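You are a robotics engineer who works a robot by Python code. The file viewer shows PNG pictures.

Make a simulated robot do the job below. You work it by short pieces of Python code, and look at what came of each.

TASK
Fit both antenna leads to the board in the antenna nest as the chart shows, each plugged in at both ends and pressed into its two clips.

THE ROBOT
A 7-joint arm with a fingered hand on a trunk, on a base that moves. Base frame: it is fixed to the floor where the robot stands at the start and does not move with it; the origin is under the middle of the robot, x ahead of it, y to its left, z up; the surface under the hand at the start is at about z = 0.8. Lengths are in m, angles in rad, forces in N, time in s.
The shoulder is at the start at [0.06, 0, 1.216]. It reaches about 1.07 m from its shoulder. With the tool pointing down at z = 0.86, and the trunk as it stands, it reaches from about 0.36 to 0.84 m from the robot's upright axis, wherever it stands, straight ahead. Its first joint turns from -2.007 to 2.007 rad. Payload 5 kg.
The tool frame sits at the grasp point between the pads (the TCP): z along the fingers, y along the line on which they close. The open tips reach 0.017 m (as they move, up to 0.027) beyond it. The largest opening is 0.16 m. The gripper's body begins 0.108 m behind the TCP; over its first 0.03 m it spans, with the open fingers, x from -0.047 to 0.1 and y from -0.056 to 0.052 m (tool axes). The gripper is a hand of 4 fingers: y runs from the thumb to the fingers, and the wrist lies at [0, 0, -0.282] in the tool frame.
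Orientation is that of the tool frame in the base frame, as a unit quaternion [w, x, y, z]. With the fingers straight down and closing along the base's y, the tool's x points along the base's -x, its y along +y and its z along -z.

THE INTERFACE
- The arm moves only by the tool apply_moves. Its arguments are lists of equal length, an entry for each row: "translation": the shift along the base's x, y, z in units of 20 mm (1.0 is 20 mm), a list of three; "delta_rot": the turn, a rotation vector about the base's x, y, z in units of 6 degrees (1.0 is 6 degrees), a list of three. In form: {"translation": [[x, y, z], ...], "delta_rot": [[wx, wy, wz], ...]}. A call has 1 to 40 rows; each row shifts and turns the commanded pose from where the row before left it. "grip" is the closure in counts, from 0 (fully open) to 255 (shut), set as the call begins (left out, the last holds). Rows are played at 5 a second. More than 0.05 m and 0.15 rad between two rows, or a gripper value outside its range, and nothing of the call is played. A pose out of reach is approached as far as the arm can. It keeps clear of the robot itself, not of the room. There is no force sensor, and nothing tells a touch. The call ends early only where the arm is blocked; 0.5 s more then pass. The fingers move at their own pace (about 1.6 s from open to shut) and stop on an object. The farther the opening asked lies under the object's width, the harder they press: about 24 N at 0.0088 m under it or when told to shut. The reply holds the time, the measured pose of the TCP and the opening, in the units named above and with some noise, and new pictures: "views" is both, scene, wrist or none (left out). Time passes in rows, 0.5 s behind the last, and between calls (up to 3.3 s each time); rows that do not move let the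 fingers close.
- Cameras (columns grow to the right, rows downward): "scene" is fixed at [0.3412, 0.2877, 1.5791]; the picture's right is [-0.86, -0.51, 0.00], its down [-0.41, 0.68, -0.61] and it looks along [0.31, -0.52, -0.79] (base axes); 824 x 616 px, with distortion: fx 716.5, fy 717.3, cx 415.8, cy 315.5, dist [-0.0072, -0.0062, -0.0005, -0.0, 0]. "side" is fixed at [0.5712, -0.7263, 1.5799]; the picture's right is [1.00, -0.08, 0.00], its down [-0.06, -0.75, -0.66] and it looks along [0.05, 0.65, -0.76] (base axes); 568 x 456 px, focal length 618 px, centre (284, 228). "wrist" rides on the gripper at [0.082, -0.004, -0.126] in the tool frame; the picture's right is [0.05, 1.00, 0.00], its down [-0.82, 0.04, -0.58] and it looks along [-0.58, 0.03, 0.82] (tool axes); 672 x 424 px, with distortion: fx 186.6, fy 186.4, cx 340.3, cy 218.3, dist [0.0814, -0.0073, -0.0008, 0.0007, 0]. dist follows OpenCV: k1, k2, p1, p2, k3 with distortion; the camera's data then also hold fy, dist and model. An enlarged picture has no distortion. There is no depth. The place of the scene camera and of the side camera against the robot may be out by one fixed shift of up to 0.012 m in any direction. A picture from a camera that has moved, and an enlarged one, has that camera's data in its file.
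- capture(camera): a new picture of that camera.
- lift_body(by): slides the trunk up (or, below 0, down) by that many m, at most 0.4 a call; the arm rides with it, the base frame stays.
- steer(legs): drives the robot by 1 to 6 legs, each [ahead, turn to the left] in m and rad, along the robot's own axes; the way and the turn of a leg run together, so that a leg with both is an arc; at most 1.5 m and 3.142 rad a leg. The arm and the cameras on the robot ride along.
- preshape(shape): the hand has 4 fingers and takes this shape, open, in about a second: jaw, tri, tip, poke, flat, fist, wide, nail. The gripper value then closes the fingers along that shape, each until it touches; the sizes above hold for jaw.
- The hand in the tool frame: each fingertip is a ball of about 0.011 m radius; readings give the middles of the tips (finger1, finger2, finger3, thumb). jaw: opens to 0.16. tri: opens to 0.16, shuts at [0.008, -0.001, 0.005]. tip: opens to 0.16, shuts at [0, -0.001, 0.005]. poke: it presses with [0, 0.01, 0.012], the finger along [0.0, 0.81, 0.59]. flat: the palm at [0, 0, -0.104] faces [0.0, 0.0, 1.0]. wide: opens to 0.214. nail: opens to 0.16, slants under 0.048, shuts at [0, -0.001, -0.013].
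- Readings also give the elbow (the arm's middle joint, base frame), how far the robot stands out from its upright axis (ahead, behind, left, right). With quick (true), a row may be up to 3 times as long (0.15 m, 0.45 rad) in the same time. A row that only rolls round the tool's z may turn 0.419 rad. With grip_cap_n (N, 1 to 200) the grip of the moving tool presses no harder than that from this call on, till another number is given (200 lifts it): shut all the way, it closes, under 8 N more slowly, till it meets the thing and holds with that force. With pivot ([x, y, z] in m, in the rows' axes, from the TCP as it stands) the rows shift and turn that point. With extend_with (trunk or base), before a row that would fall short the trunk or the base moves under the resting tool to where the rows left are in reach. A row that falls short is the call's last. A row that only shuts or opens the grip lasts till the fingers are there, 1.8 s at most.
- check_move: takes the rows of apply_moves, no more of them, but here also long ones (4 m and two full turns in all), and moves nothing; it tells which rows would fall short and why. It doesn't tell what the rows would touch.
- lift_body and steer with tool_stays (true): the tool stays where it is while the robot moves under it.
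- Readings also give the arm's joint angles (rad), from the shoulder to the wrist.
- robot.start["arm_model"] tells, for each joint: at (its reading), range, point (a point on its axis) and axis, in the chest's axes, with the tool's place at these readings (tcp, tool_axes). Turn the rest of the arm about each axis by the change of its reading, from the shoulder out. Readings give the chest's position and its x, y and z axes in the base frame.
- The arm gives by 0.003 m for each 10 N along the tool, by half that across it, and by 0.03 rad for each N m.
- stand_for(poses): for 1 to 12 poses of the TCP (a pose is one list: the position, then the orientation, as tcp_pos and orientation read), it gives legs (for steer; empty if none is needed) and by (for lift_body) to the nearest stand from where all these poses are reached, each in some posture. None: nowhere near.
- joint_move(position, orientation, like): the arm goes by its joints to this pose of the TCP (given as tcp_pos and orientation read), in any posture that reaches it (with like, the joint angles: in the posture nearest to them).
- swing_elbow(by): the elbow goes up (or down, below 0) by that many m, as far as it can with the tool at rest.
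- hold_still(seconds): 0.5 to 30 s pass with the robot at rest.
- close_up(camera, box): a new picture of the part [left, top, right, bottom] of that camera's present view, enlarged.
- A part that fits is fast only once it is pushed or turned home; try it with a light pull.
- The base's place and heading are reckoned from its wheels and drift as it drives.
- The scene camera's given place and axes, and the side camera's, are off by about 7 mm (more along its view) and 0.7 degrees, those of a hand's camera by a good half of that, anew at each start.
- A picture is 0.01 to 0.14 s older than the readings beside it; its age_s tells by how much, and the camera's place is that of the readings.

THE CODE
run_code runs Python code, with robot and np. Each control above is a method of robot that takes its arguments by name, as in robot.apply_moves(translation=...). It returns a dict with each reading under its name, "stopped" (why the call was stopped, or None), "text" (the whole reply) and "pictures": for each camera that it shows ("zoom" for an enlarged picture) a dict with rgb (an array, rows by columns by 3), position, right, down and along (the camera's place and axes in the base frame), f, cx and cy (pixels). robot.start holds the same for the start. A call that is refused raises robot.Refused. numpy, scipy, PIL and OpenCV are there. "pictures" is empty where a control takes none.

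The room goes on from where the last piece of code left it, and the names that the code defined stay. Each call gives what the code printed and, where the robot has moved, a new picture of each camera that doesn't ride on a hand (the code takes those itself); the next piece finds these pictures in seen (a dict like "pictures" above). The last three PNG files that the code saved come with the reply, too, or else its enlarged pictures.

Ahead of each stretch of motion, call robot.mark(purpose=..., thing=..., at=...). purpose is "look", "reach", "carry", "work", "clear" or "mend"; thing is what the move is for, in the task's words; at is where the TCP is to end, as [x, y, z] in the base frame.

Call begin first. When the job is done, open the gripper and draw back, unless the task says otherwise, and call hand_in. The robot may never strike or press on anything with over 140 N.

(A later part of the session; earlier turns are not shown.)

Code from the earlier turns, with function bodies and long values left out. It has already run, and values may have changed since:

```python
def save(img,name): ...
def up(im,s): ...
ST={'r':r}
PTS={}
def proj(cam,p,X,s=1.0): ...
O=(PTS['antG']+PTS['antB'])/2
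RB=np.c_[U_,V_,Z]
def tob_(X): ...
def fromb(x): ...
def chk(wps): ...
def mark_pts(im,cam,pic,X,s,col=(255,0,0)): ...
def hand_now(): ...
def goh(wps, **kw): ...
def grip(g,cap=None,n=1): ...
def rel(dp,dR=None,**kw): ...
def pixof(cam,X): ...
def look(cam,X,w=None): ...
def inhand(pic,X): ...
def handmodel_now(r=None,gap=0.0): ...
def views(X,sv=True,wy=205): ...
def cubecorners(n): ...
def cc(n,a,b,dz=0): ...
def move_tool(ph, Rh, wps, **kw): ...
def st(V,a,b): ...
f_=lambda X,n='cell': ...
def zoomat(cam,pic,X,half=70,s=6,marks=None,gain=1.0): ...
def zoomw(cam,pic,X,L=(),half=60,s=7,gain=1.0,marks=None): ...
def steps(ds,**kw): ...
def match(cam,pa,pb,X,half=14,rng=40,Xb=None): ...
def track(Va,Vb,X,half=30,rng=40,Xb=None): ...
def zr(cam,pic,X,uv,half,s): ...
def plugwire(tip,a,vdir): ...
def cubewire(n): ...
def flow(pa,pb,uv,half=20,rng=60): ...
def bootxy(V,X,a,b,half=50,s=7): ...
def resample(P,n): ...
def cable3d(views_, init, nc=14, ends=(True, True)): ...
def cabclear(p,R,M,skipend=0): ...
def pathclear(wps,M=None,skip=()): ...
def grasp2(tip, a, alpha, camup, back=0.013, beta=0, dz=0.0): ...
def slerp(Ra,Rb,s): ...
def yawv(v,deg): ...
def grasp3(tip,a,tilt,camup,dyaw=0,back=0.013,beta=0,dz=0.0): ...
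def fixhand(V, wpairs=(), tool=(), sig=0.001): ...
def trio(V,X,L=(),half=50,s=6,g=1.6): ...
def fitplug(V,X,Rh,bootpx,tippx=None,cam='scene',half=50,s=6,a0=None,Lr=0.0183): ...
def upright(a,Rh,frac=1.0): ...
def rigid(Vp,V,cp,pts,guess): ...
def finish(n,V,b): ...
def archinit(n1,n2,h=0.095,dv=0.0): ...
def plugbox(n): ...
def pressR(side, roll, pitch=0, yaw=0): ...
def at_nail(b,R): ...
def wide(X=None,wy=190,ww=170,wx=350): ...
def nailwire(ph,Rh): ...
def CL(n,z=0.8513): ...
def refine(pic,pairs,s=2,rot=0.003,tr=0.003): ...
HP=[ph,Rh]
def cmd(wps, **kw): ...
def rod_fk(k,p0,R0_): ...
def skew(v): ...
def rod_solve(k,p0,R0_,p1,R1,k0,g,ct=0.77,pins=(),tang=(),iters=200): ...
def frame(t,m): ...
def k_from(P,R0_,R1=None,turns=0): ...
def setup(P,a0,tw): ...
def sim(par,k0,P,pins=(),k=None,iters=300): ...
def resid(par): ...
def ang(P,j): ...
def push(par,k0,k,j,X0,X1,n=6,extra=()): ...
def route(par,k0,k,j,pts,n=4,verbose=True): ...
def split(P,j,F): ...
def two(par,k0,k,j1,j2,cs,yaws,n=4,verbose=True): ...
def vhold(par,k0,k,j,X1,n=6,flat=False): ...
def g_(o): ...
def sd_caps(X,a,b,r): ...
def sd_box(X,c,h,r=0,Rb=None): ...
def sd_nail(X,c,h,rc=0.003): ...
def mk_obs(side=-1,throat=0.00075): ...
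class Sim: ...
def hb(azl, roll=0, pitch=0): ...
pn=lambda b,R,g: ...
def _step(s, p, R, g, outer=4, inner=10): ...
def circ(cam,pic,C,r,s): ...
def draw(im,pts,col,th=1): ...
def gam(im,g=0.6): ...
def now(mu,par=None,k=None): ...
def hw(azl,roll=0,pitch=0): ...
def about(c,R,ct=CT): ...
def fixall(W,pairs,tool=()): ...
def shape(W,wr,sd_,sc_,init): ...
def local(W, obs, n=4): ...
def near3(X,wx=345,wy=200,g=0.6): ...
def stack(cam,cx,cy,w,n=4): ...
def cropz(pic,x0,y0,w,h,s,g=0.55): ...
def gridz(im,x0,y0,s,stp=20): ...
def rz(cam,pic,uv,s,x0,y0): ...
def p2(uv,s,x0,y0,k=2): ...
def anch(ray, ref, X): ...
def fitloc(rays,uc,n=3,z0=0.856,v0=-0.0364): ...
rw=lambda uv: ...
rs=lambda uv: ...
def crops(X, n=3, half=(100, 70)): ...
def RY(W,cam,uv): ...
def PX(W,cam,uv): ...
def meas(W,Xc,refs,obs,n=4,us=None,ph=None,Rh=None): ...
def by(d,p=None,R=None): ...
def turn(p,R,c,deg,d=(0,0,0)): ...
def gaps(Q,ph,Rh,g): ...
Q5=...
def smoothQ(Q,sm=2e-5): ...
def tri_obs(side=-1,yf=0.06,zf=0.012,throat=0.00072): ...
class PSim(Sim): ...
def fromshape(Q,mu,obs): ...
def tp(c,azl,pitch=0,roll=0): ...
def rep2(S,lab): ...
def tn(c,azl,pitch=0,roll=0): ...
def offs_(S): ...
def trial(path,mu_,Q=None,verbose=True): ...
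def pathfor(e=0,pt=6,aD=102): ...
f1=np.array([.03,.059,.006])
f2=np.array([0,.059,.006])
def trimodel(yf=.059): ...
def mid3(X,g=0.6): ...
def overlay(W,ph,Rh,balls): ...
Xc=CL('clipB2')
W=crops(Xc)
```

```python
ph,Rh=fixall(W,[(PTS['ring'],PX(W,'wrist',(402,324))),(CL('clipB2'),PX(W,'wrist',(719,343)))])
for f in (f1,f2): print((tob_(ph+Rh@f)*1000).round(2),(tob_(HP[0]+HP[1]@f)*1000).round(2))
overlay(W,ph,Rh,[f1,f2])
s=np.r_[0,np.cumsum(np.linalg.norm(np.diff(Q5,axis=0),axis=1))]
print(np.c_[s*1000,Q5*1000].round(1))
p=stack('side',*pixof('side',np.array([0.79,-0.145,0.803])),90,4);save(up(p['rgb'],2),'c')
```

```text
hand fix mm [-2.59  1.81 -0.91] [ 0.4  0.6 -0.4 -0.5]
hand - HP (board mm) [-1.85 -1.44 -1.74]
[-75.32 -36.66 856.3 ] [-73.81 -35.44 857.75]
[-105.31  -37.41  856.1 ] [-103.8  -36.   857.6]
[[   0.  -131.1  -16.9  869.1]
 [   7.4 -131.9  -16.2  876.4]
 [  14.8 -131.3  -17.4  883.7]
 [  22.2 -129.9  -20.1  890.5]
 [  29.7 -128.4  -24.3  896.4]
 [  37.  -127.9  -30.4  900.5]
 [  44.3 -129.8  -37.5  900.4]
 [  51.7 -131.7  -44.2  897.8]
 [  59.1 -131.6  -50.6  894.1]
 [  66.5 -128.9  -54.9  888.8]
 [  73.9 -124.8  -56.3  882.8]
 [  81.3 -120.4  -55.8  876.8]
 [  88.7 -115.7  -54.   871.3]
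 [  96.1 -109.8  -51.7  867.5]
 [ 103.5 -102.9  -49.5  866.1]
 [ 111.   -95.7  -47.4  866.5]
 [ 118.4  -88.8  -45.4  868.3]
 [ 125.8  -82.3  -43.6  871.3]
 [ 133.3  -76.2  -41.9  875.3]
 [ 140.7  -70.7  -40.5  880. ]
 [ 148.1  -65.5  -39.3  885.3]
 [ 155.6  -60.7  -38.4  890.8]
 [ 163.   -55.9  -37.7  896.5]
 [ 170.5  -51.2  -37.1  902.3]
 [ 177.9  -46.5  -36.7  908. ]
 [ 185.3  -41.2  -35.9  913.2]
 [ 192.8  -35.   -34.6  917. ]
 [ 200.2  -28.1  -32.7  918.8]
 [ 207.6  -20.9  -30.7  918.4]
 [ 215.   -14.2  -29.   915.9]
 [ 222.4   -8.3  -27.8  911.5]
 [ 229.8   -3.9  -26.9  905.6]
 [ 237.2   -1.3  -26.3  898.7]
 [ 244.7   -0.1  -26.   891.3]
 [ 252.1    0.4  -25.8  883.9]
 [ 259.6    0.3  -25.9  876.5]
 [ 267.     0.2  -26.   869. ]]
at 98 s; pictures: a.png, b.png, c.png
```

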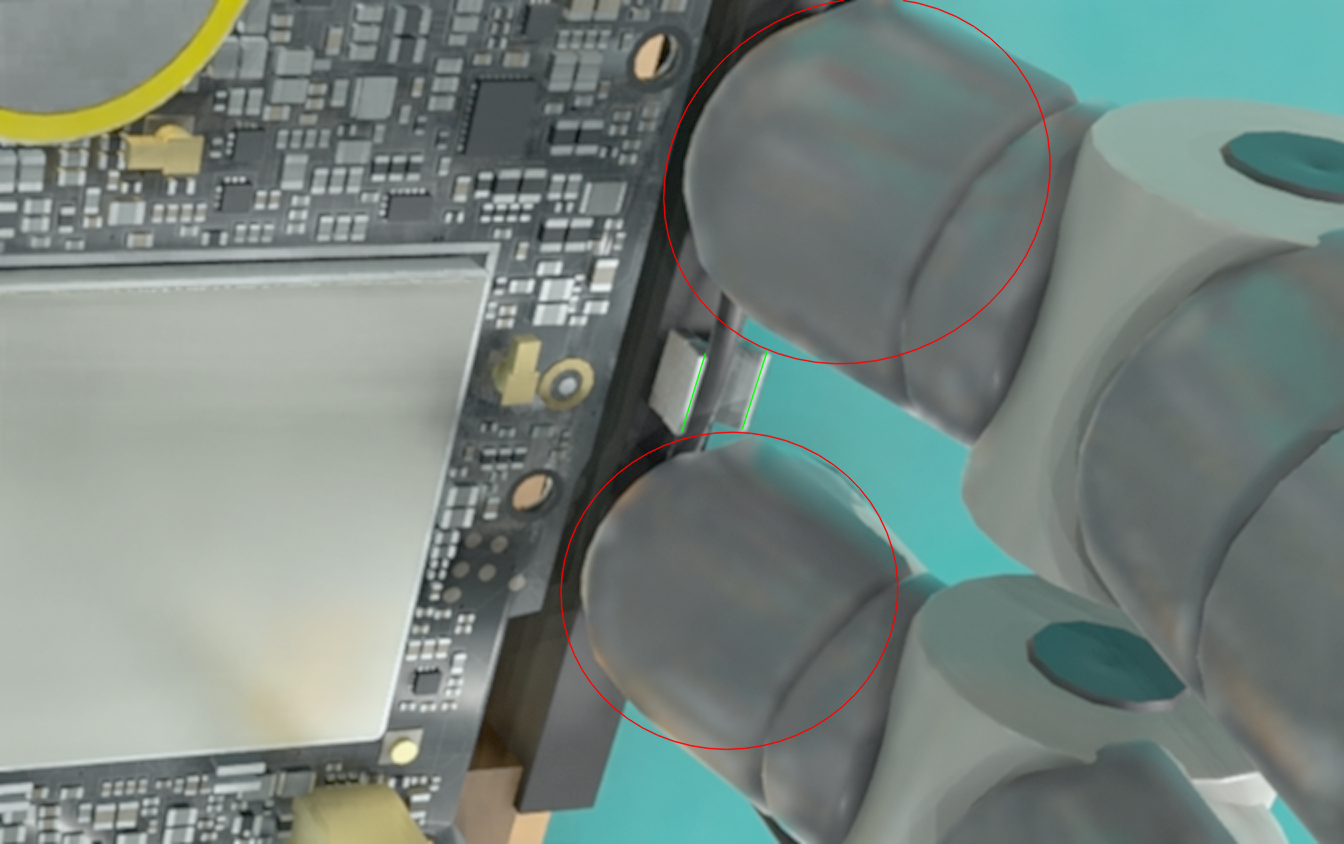

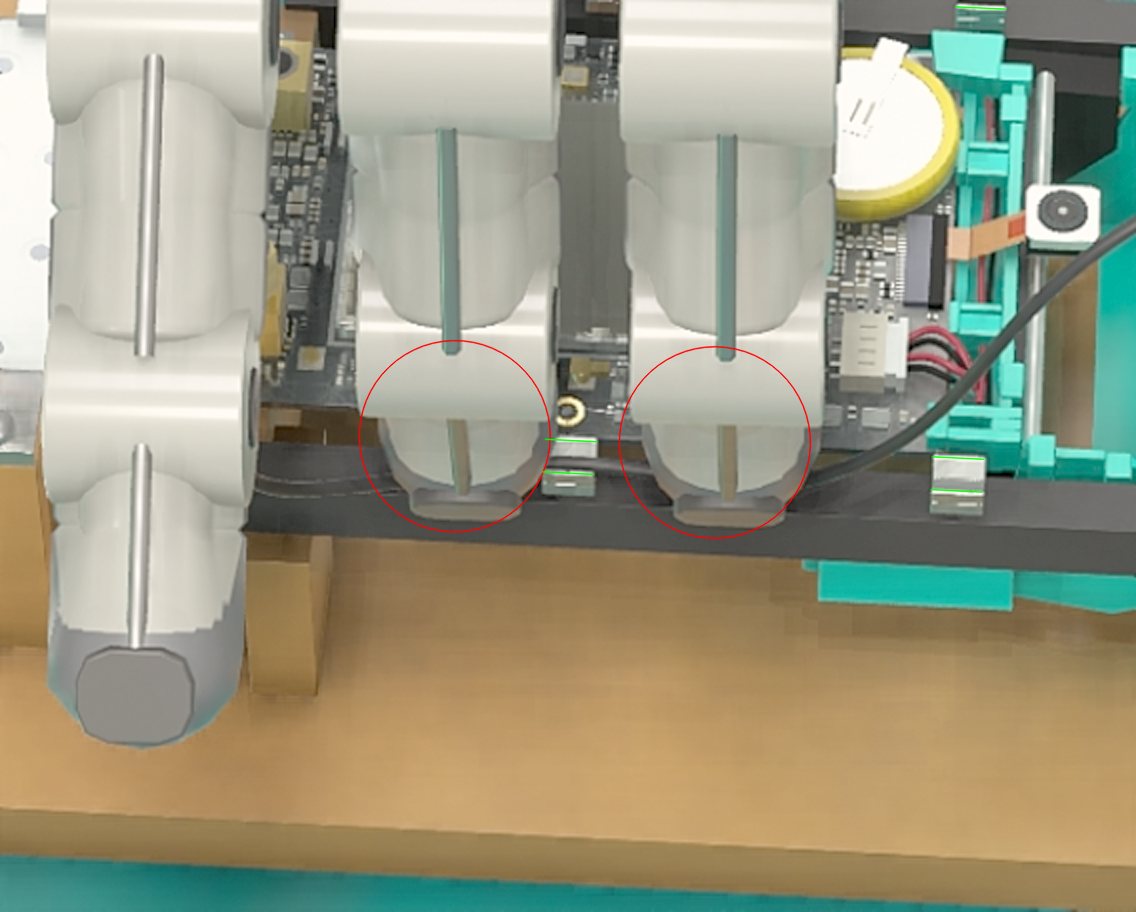

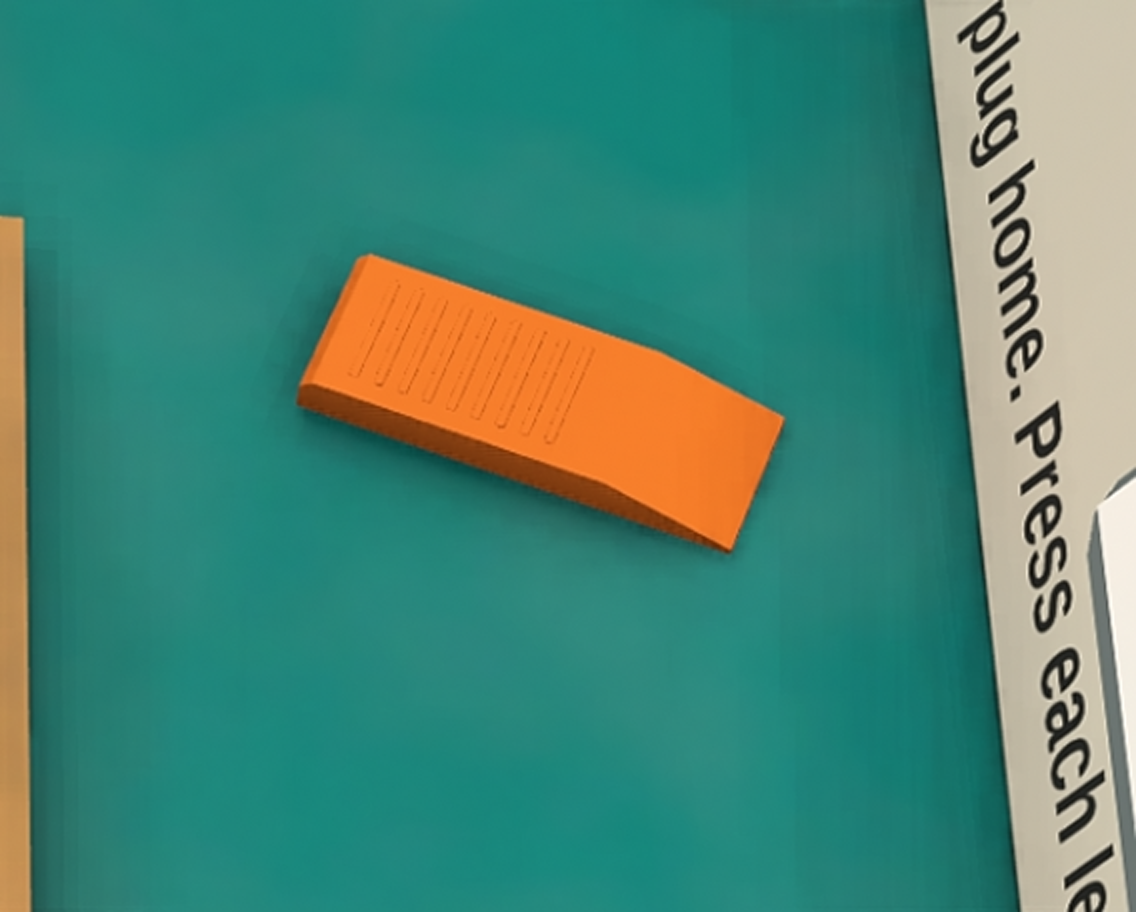

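```python
R_=hw(91,-13,0.3)
tg=about([-92.2,-35.6,861.0],R_,f2)
robot.mark(purpose='work',thing='black lead into its near clip',at=tg[0].round(4).tolist())
r=cmd([about([-103.8,-36,860.3],R_,f2),about([-100.5,-35.8,862.2],R_,f2),about([-93,-35.6,862.4],R_,f2),about([-92.2,-35.6,862.0],R_,f2),tg],vmax=0.003)
W=crops(Xc)
```

```text
t 100.0 stopped None tcp [0.6069, -0.131, 0.8549] q [0.115, 0.992, -0.056, -0.003] open 0.0973 
 tips [[0.03, 0.0587, 0.0066], [0.0001, 0.0585, 0.0058], [-0.0302, 0.1247, -0.0151], [-0.0003, -0.061, 0.0034]] 
 joints [-0.309, 0.946, -0.564, 1.742, 0.229, 0.677, 1.117] chest [-0.0001, -0.0006, 1.2145]
at 100 s; pictures: scene, side, a.png, b.png, c.png
```

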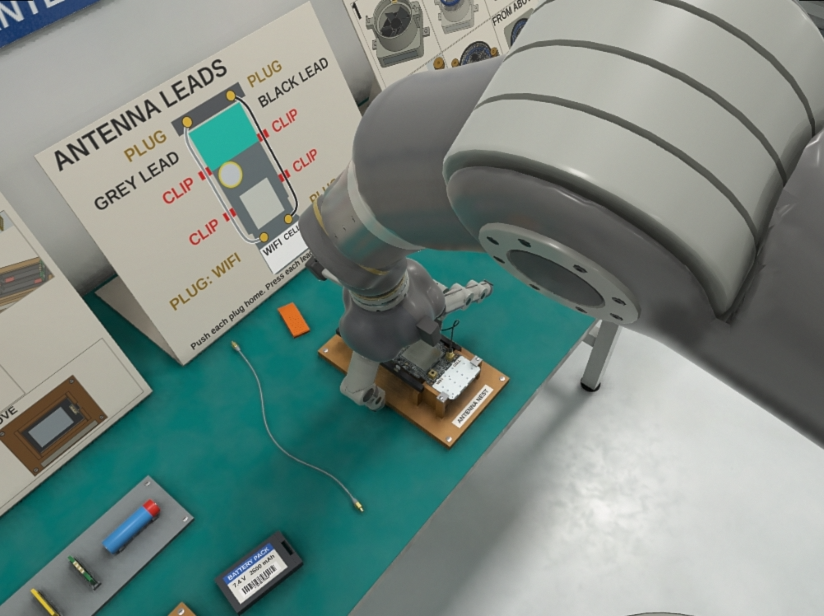

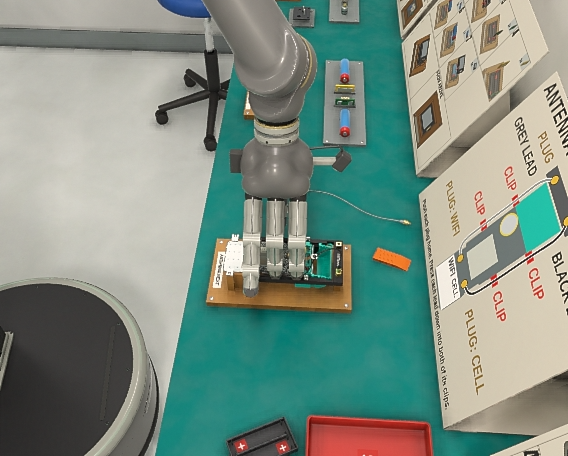

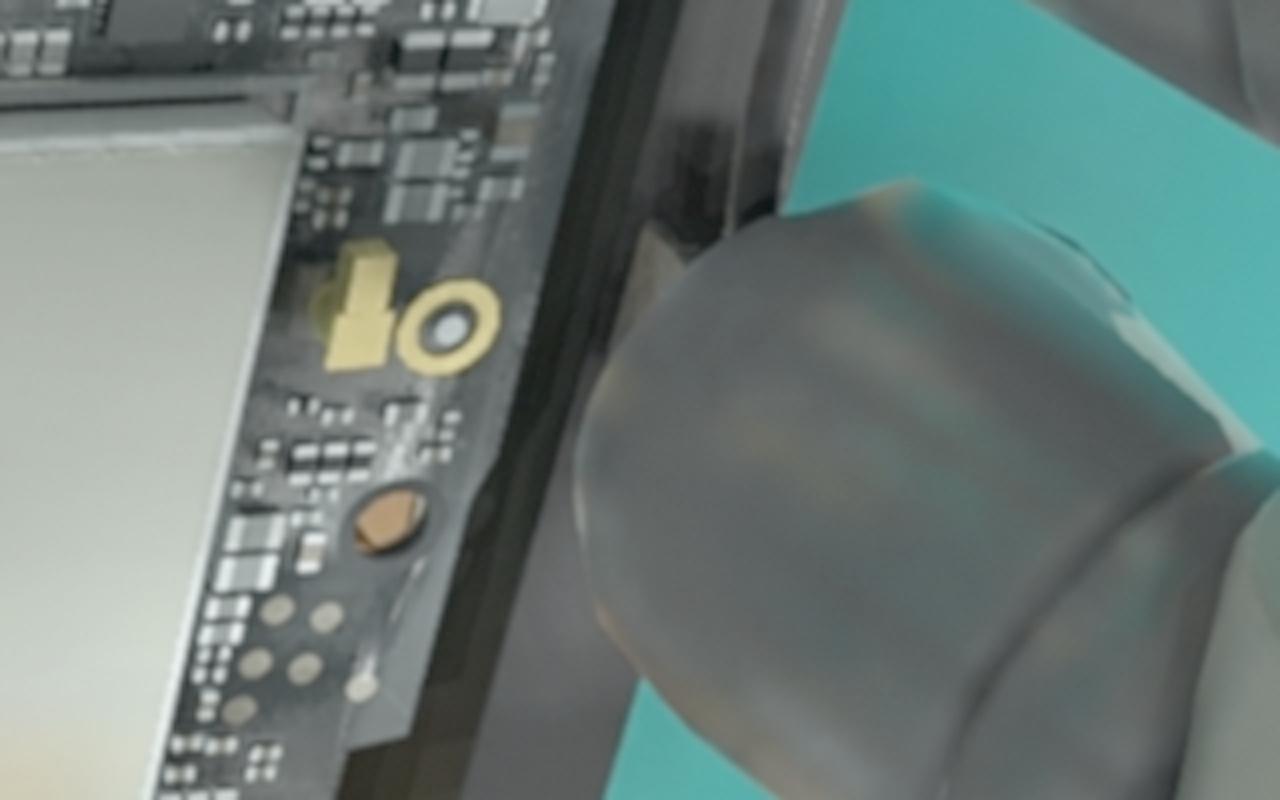

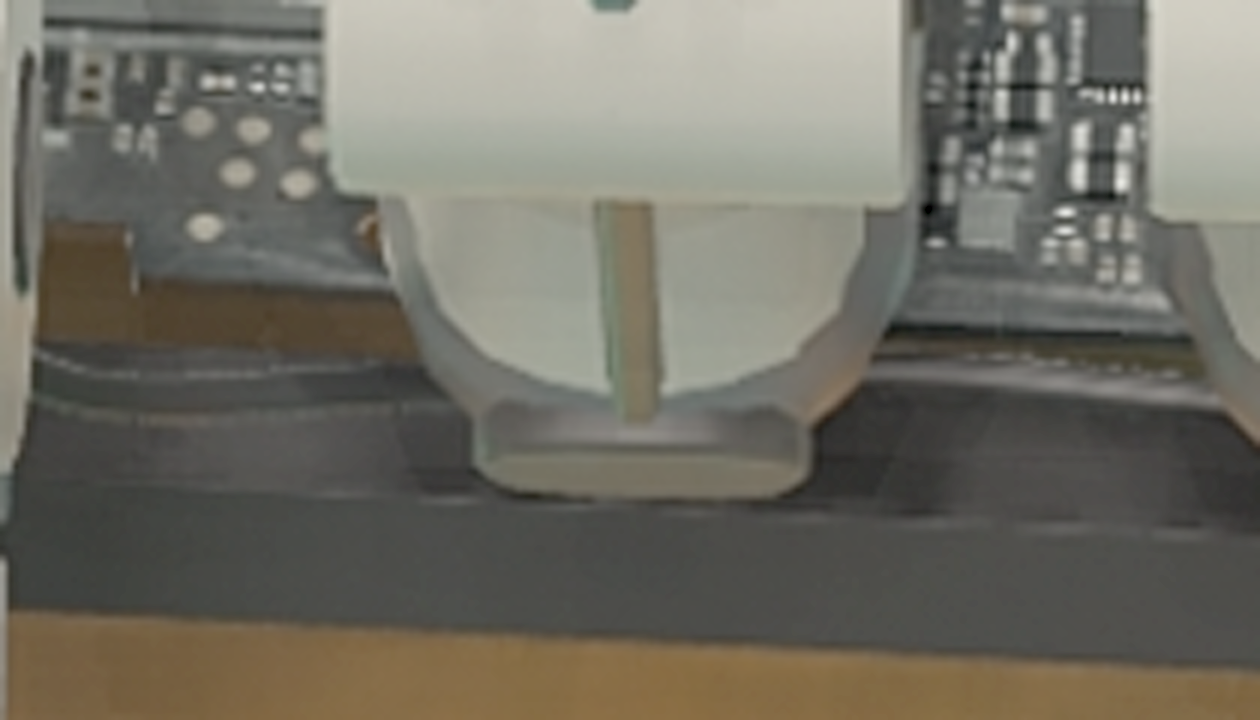

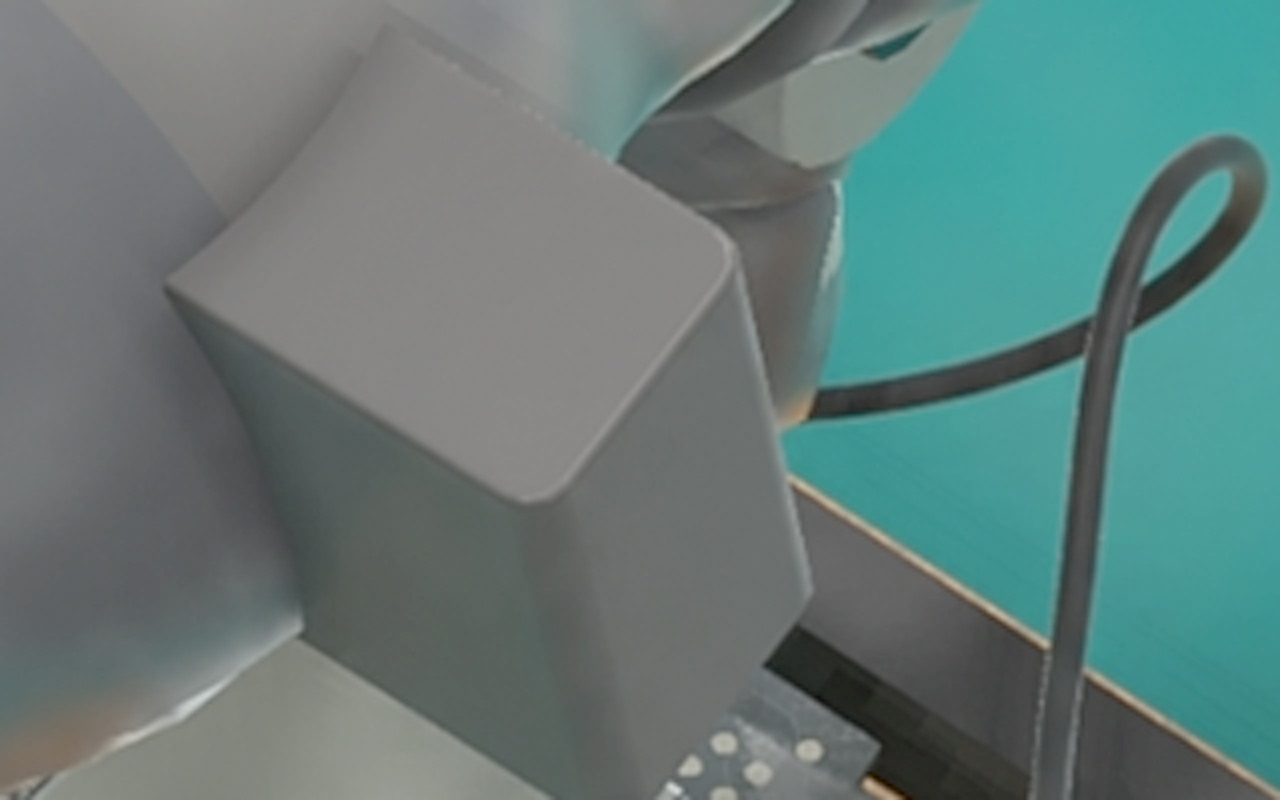

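```python
W0=W
r=cmd([about([-92.2,-35.6,857.0],R_,f2)],vmax=0.002)
W=crops(Xc)
print([np.round(robot.capture(camera='wrist')['pictures']['wrist']['position'],4) for _ in range(3)], W0['tips']['position'])
```

```text
t 101.5 stopped None tcp [0.6073, -0.1305, 0.8534] q [0.119, 0.991, -0.059, -0.002] open 0.0979 
 tips [[0.03, 0.0587, 0.0066], [-0.0002, 0.0599, 0.0064], [-0.0302, 0.1247, -0.0151], [-0.0003, -0.061, 0.0034]] 
 joints [-0.318, 0.955, -0.567, 1.738, 0.232, 0.672, 1.133] chest [-0.0004, 0.0007, 1.2156]
[array([ 0.6914, -0.1061,  0.9735]), array([ 0.6914, -0.1061,  0.9735]), array([ 0.6914, -0.1061,  0.9735])] [ 0.6921 -0.1093  0.9758]
at 101 s; pictures: scene, side, a.png, b.png, c.png
```

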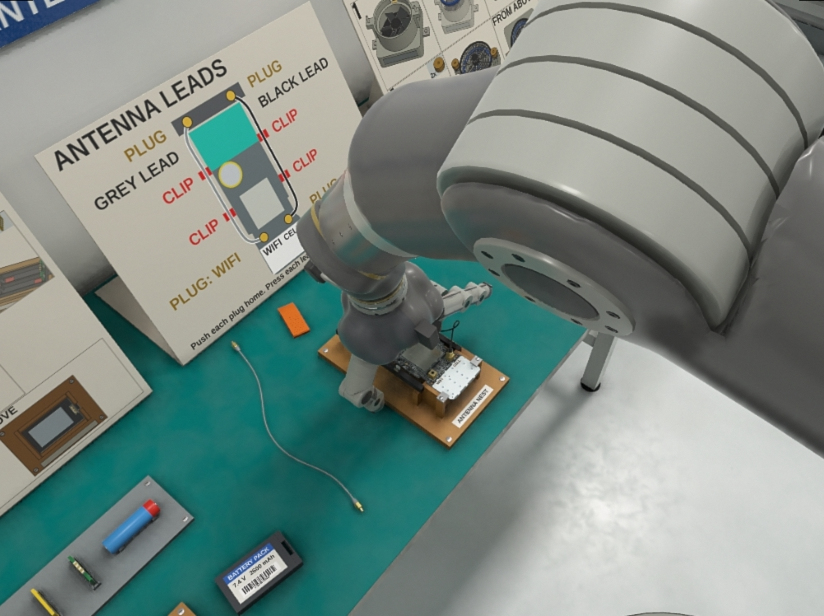

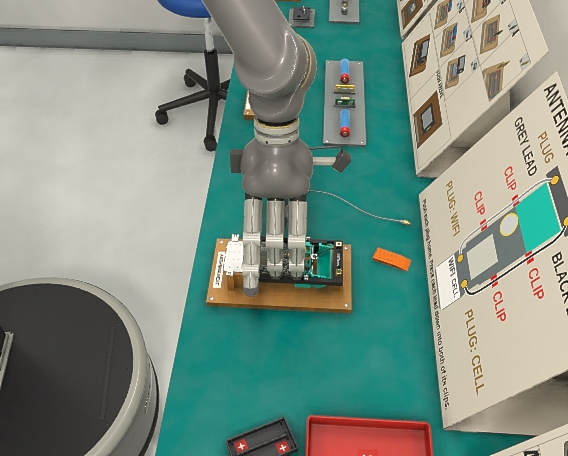

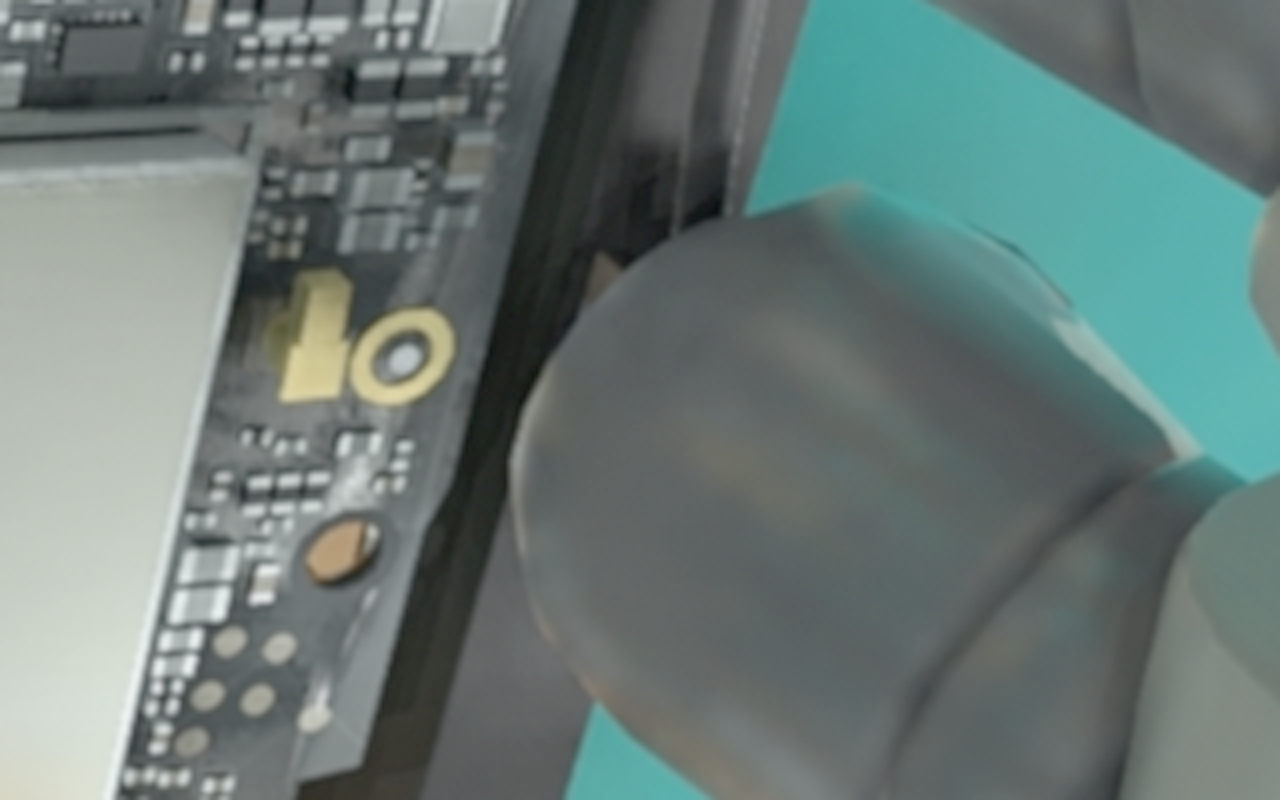

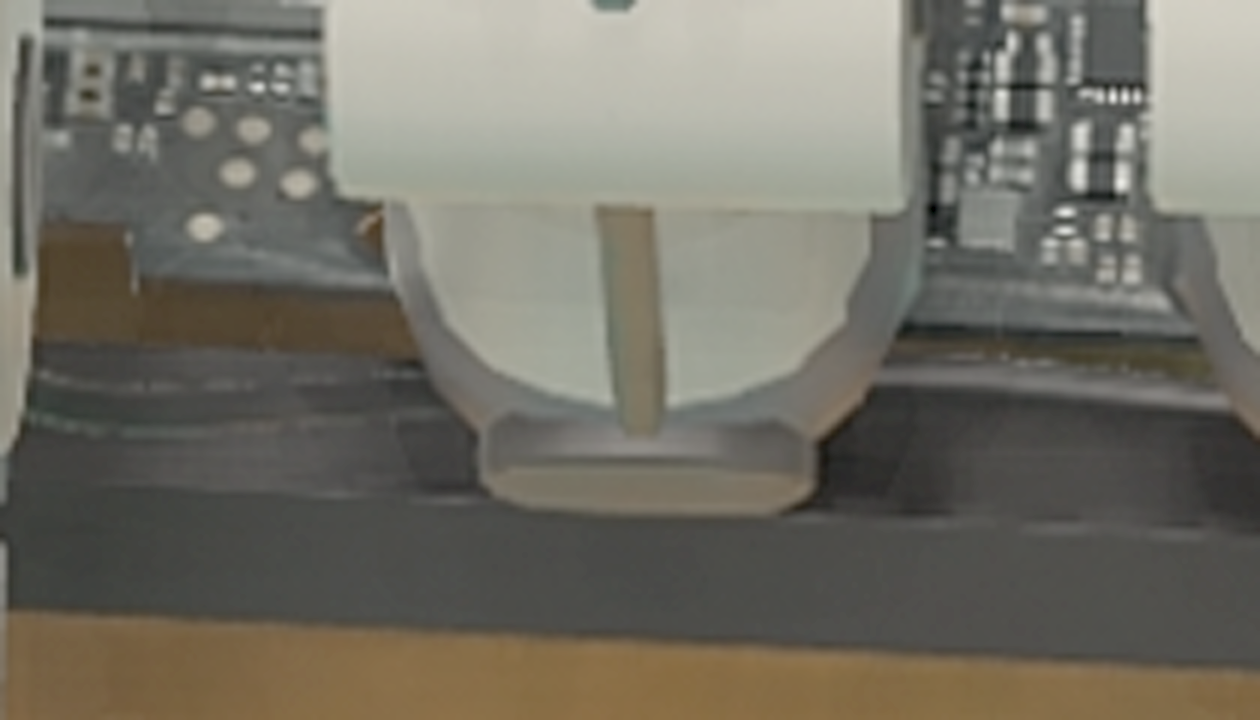

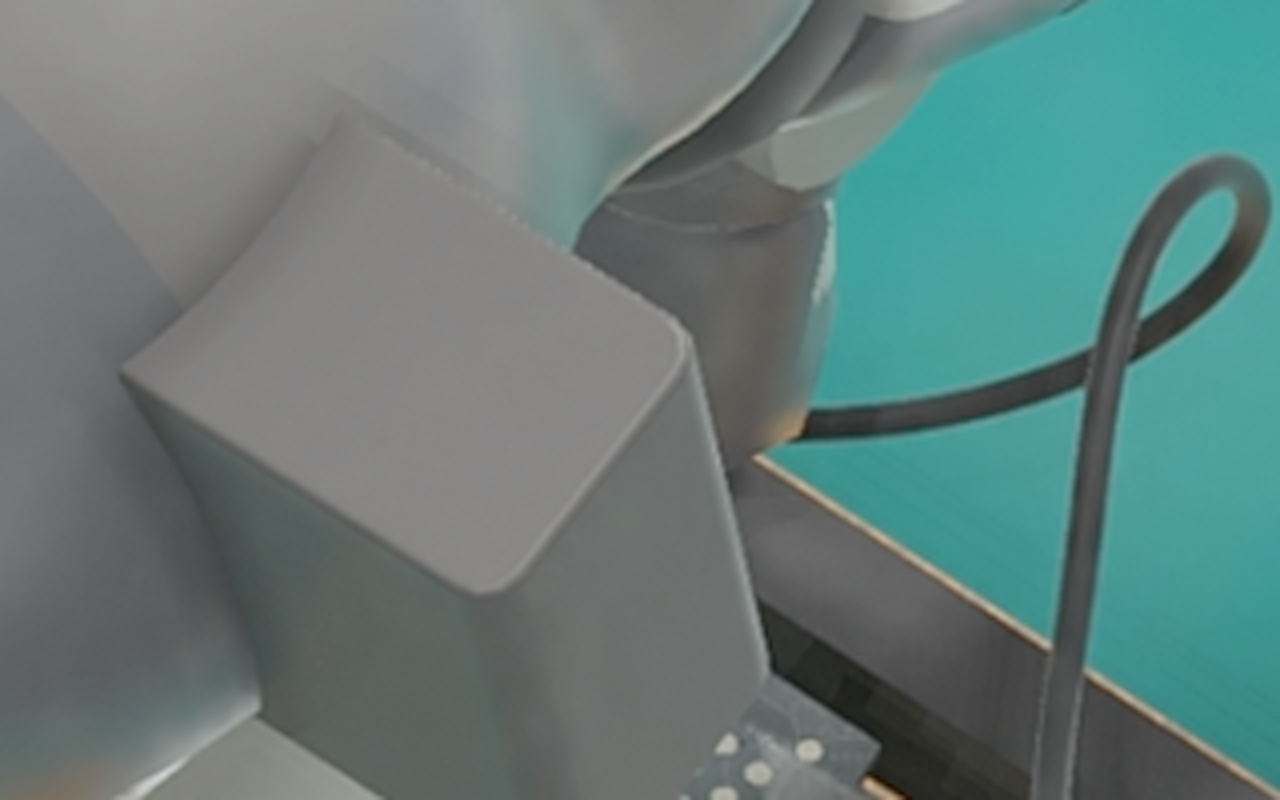

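```python
def meas2(W,ring,wr,sd,us=(5,8,10,15,20),n=3,ringn='ring',Xc=None,sref=(635,362)):
    Xc=CL('clipB2') if Xc is None else Xc
    W.pop('fix',None)
    rays=[anch(RY(W,'wrist',q),RY(W,'wrist',ring),PTS[ringn]) for q in wr]+[anch(RY(W,'side',q),RY(W,'side',sref),Xc) for q in sd]
    b=tob_(Xc);cf=fitloc(rays,b[0]+np.mean(us)/1000,n,v0=b[1],z0=0.85)
    for du in us:
        q=cf(b[0]+du/1000)[0];print(du,'dv %.2f z %.2f'%((q[1]-b[1])*1000,q[2]*1000))
    print([round((tob_(o+d*((0.85-o[2])/d[2]))[0]-b[0])*1000,1) for o,d in rays])
meas2(W,(403,358),[(703,222),(708,160),(718,100),(739,0)],[(890,386),(950,381),(1000,380),(1100,387),(1200,404)])
meas2(W0,(450,327),[(757,222),(762,160),(775,100),(796,0)],[(890,378),(950,378),(1000,379),(1100,388),(1200,404)])
a=cropz(W['side'],W['o']['side'][1],W['o']['side'][2]+45,210,40,6,0.45);b=cropz(W0['side'],W['o']['side'][1],W['o']['side'][2]+45,210,40,6,0.45)
save(np.vstack([b,a]),'a')
```

```text
rms 0.08
5 dv -0.25 z 849.06
8 dv 0.50 z 849.32
10 dv 0.86 z 849.44
15 dv 1.29 z 849.56
20 dv 1.03 z 849.42
[np.float64(5.3), np.float64(7.9), np.float64(10.3), np.float64(14.2), np.float64(9.8), np.float64(12.1), np.float64(14.1), np.float64(17.9), np.float64(21.8)]
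rms 0.19
5 dv -0.05 z 850.13
8 dv 0.45 z 850.16
10 dv 0.68 z 850.16
15 dv 0.87 z 850.12
20 dv 0.54 z 850.02
[np.float64(4.2), np.float64(6.7), np.float64(9.2), np.float64(13.1), np.float64(9.8), np.float64(12.1), np.float64(14.1), np.float64(17.9), np.float64(21.8)]
at 101 s; pictures: a.png
```

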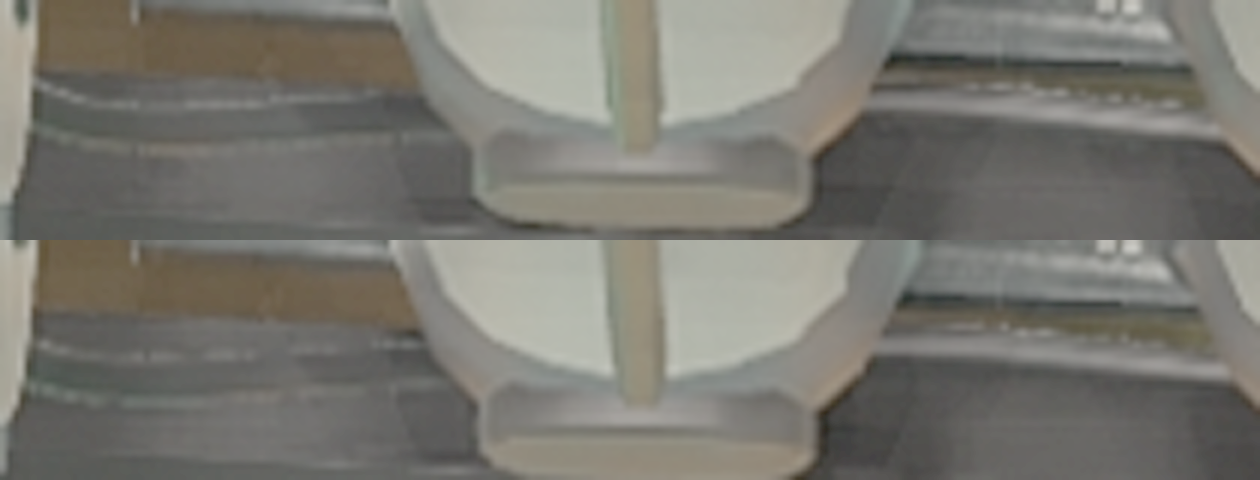

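```python
W1=W
r=cmd([about([-92.2,-36.2,852.5],R_,f2)],vmax=0.002)
W=crops(Xc)
ims=[cropz(w['side'],W['o']['side'][1],W['o']['side'][2]+45,210,40,6,0.45) for w in (W0,W1,W)]
save(np.vstack(ims),'b')
```

```text
t 102.9 stopped None tcp [0.6074, -0.129, 0.8501] q [0.126, 0.99, -0.059, -0.001] open 0.0978 
 tips [[0.03, 0.0587, 0.0066], [-0.0002, 0.0599, 0.0064], [-0.0302, 0.1247, -0.0151], [-0.0003, -0.061, 0.0034]] 
 joints [-0.33, 0.962, -0.578, 1.738, 0.23, 0.667, 1.145] chest [-0.0007, 0.0009, 1.2156]
at 103 s; pictures: scene, side, a.png, c.png, b.png
```

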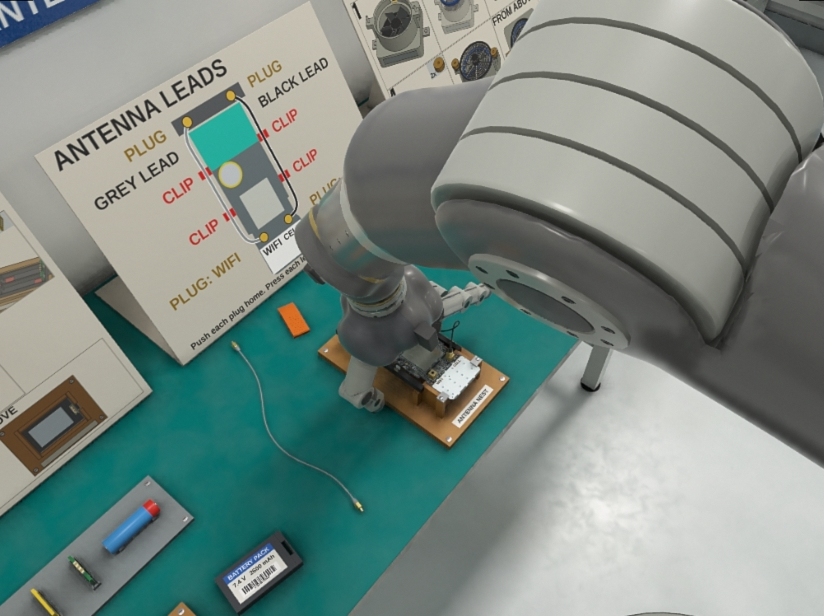

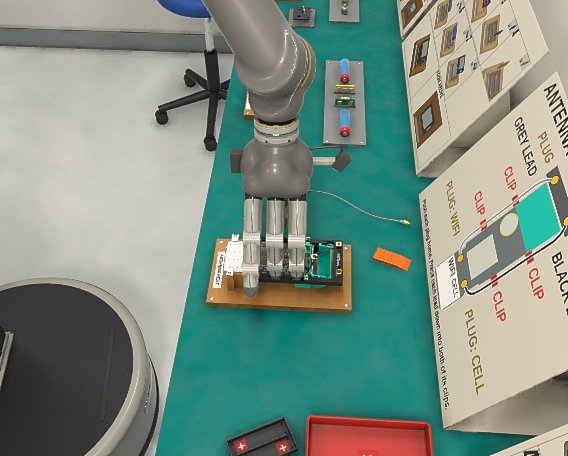

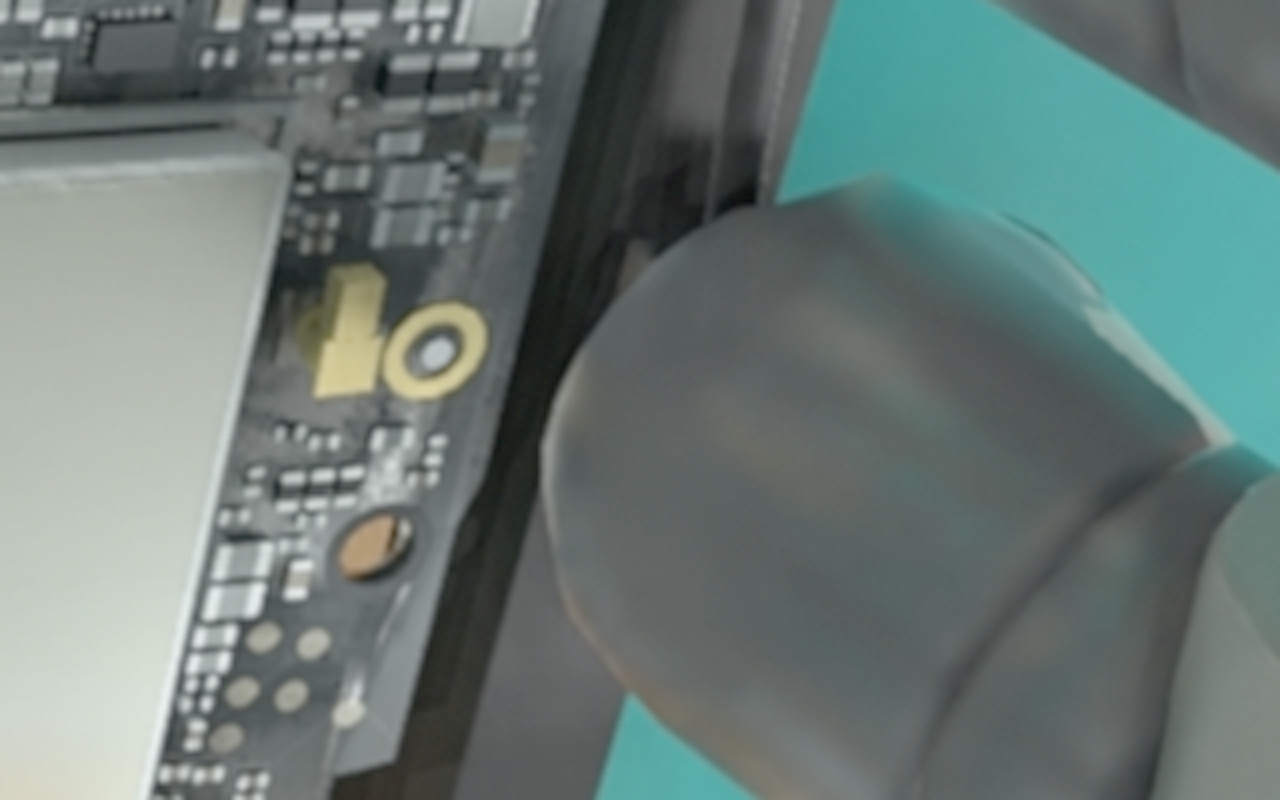

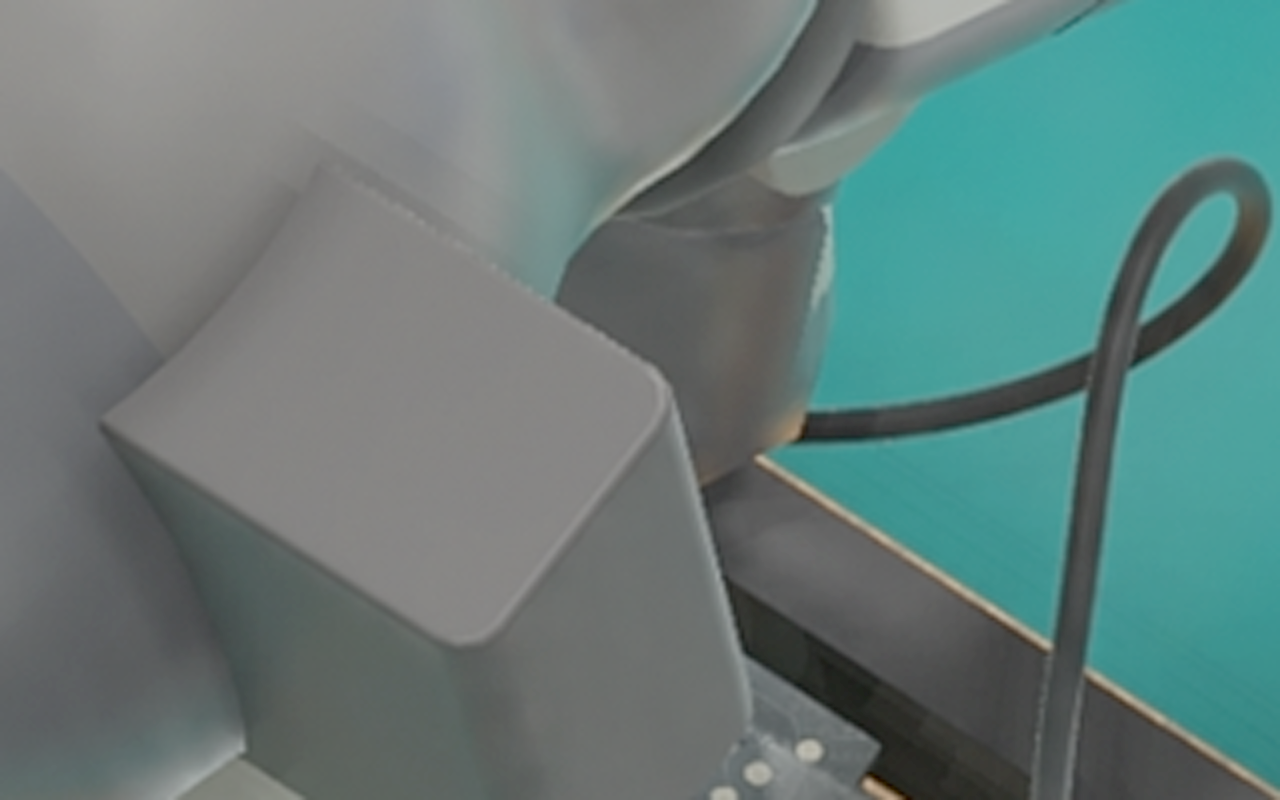

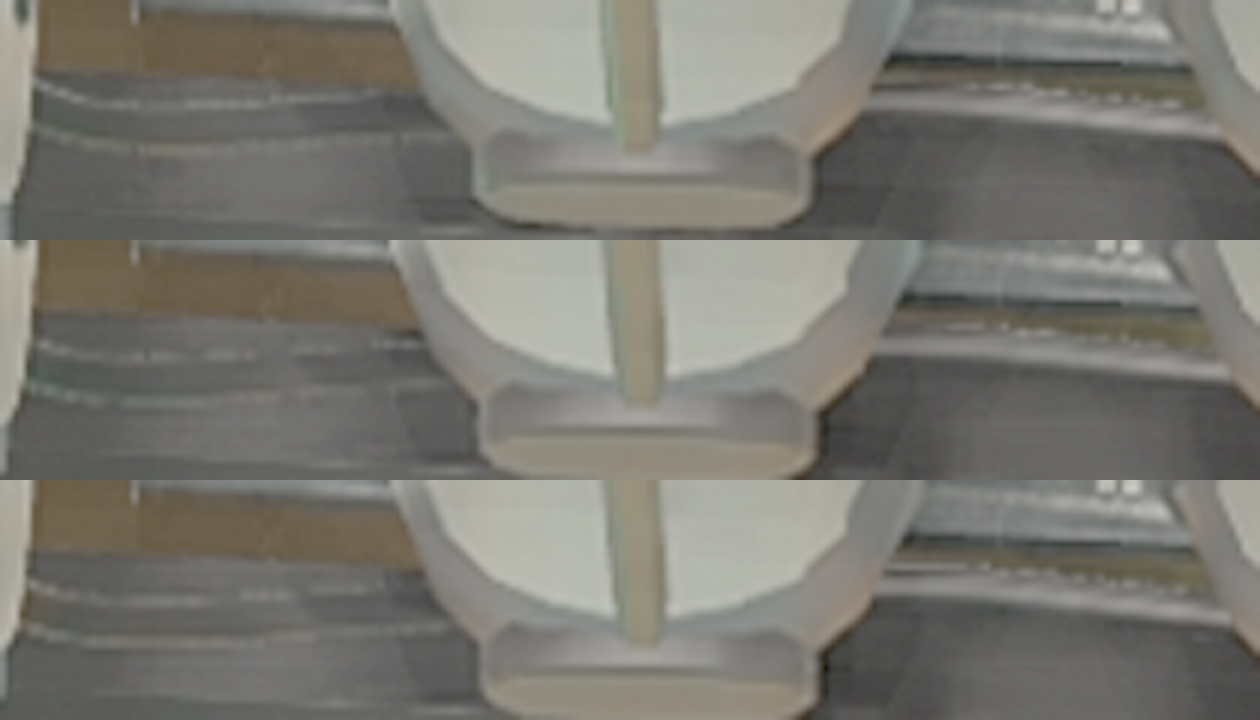

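```python
def trir(rays):
    A=np.zeros((3,3));b=np.zeros(3)
    for o,d in rays: M=np.eye(3)-np.outer(d,d);A+=M;b+=M@o
    X=np.linalg.solve(A,b);return X,[round(float(np.linalg.norm(np.cross(X-o,d))*1000),2) for o,d in rays]
W.pop('fix',None)
rs=anch(RY(W,'side',(203,228)),RY(W,'side',(635,362)),Xc);rw=anch(RY(W,'wrist',(345,712)),RY(W,'wrist',(437,352)),PTS['ring']);rc=RY(W,'scene',(808,750))
Xd,e=trir([rs,rw]);print(tob_(Xd)*1000,e);X2,e=trir([rs,rc]);print(tob_(X2)*1000,e)
rays=[anch(RY(W,'scene',q),rc,Xd) for q in [(810,427),(860,426),(920,421),(980,405),(1040,387)]]+[anch(RY(W,'side',(x,y-480+270)),RY(W,'side',(635,362)),Xc) for x,y in [(40,612),(100,621),(180,623),(260,619),(340,613),(420,610)]]
print([round((tob_(o+d*((0.85-o[2])/d[2]))[0]+.0922)*1000,1) for o,d in rays])
cf=fitloc(rays,-0.110,3,z0=0.849)
for du in (-24,-20,-16,-12,-8): q=cf(-0.0922+du/1000)[0];print(du,'dv %.2f z %.2f'%((q[1]+.036)*1000,q[2]*1000))
meas2(W,(437,352),[(737,212),(742,160),(752,100),(774,0)],[(890,386),(950,381),(1000,380),(1100,387),(1200,404)])
```

```text
[-109.8673  -27.1049  846.7376] [0.08, 0.08]
[-109.6696  -27.1873  846.8517] [0.13, 0.13]
[np.float64(-7.0), np.float64(-8.9), np.float64(-11.0), np.float64(-12.7), np.float64(-14.3), np.float64(-22.9), np.float64(-20.6), np.float64(-17.5), np.float64(-14.4), np.float64(-11.3), np.float64(-8.3)]
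rms 0.52
-24 dv -13.52 z 865.28
-20 dv -10.31 z 860.63
-16 dv -7.51 z 856.96
-12 dv -5.14 z 854.29
-8 dv -3.18 z 852.60
rms 0.06
5 dv -0.26 z 849.08
8 dv 0.46 z 849.36
10 dv 0.81 z 849.50
15 dv 1.20 z 849.67
20 dv 0.91 z 849.58
[np.float64(5.4), np.float64(7.6), np.float64(9.9), np.float64(13.8), np.float64(9.8), np.float64(12.1), np.float64(14.1), np.float64(17.9), np.float64(21.8)]
at 103 s; pictures: none, as the robot has not moved
```

```python
sp=np.array([(40,612),(100,621),(180,623),(260,619),(340,613),(420,610),(470,611)],float);sp[:,1]-=210
xs=np.linspace(0,520,261);ys=np.polyval(np.polyfit(sp[:,0],sp[:,1],3),xs)
srays=[anch(RY(W,'side',(x,y)),RY(W,'side',(635,362)),Xc) for x,y in zip(xs,ys)]
for q in [(810,427),(860,426),(920,421),(980,405),(1040,387)]:
    rr=anch(RY(W,'scene',q),rc,Xd);res=[trir([rr,s_]) for s_ in srays];i=int(np.argmin([e[0] for _,e in res]));print(q,xs[i],((tob_(res[i][0])-[-.0922,-.036,0])*1000).round(2),res[i][1])
im=gam(up(W['scene']['rgb'],1.5),0.6).copy()
for z,c in((0.8473,(0,255,0)),(0.850,(255,0,0))):
    draw(im,proj('scene',W['scene'],np.array([fromb([u,-.036,z]) for u in(-.125,-.0922)]),1.5),c)
save(im,'a')
```

```text
(810, 427) 420.0 [ -8.07  -3.25 852.57] [0.01, 0.01]
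(860, 426) 358.0 [-10.37  -4.25 853.59] [0.01, 0.01]
(920, 421) 284.0 [-13.05  -5.6  854.87] [0.02, 0.02]
(980, 405) 218.0 [-15.43  -7.21 856.56] [0.0, 0.0]
(1040, 387) 150.0 [-17.84  -8.81 858.44] [0.01, 0.01]
at 103 s; pictures: a.png
```

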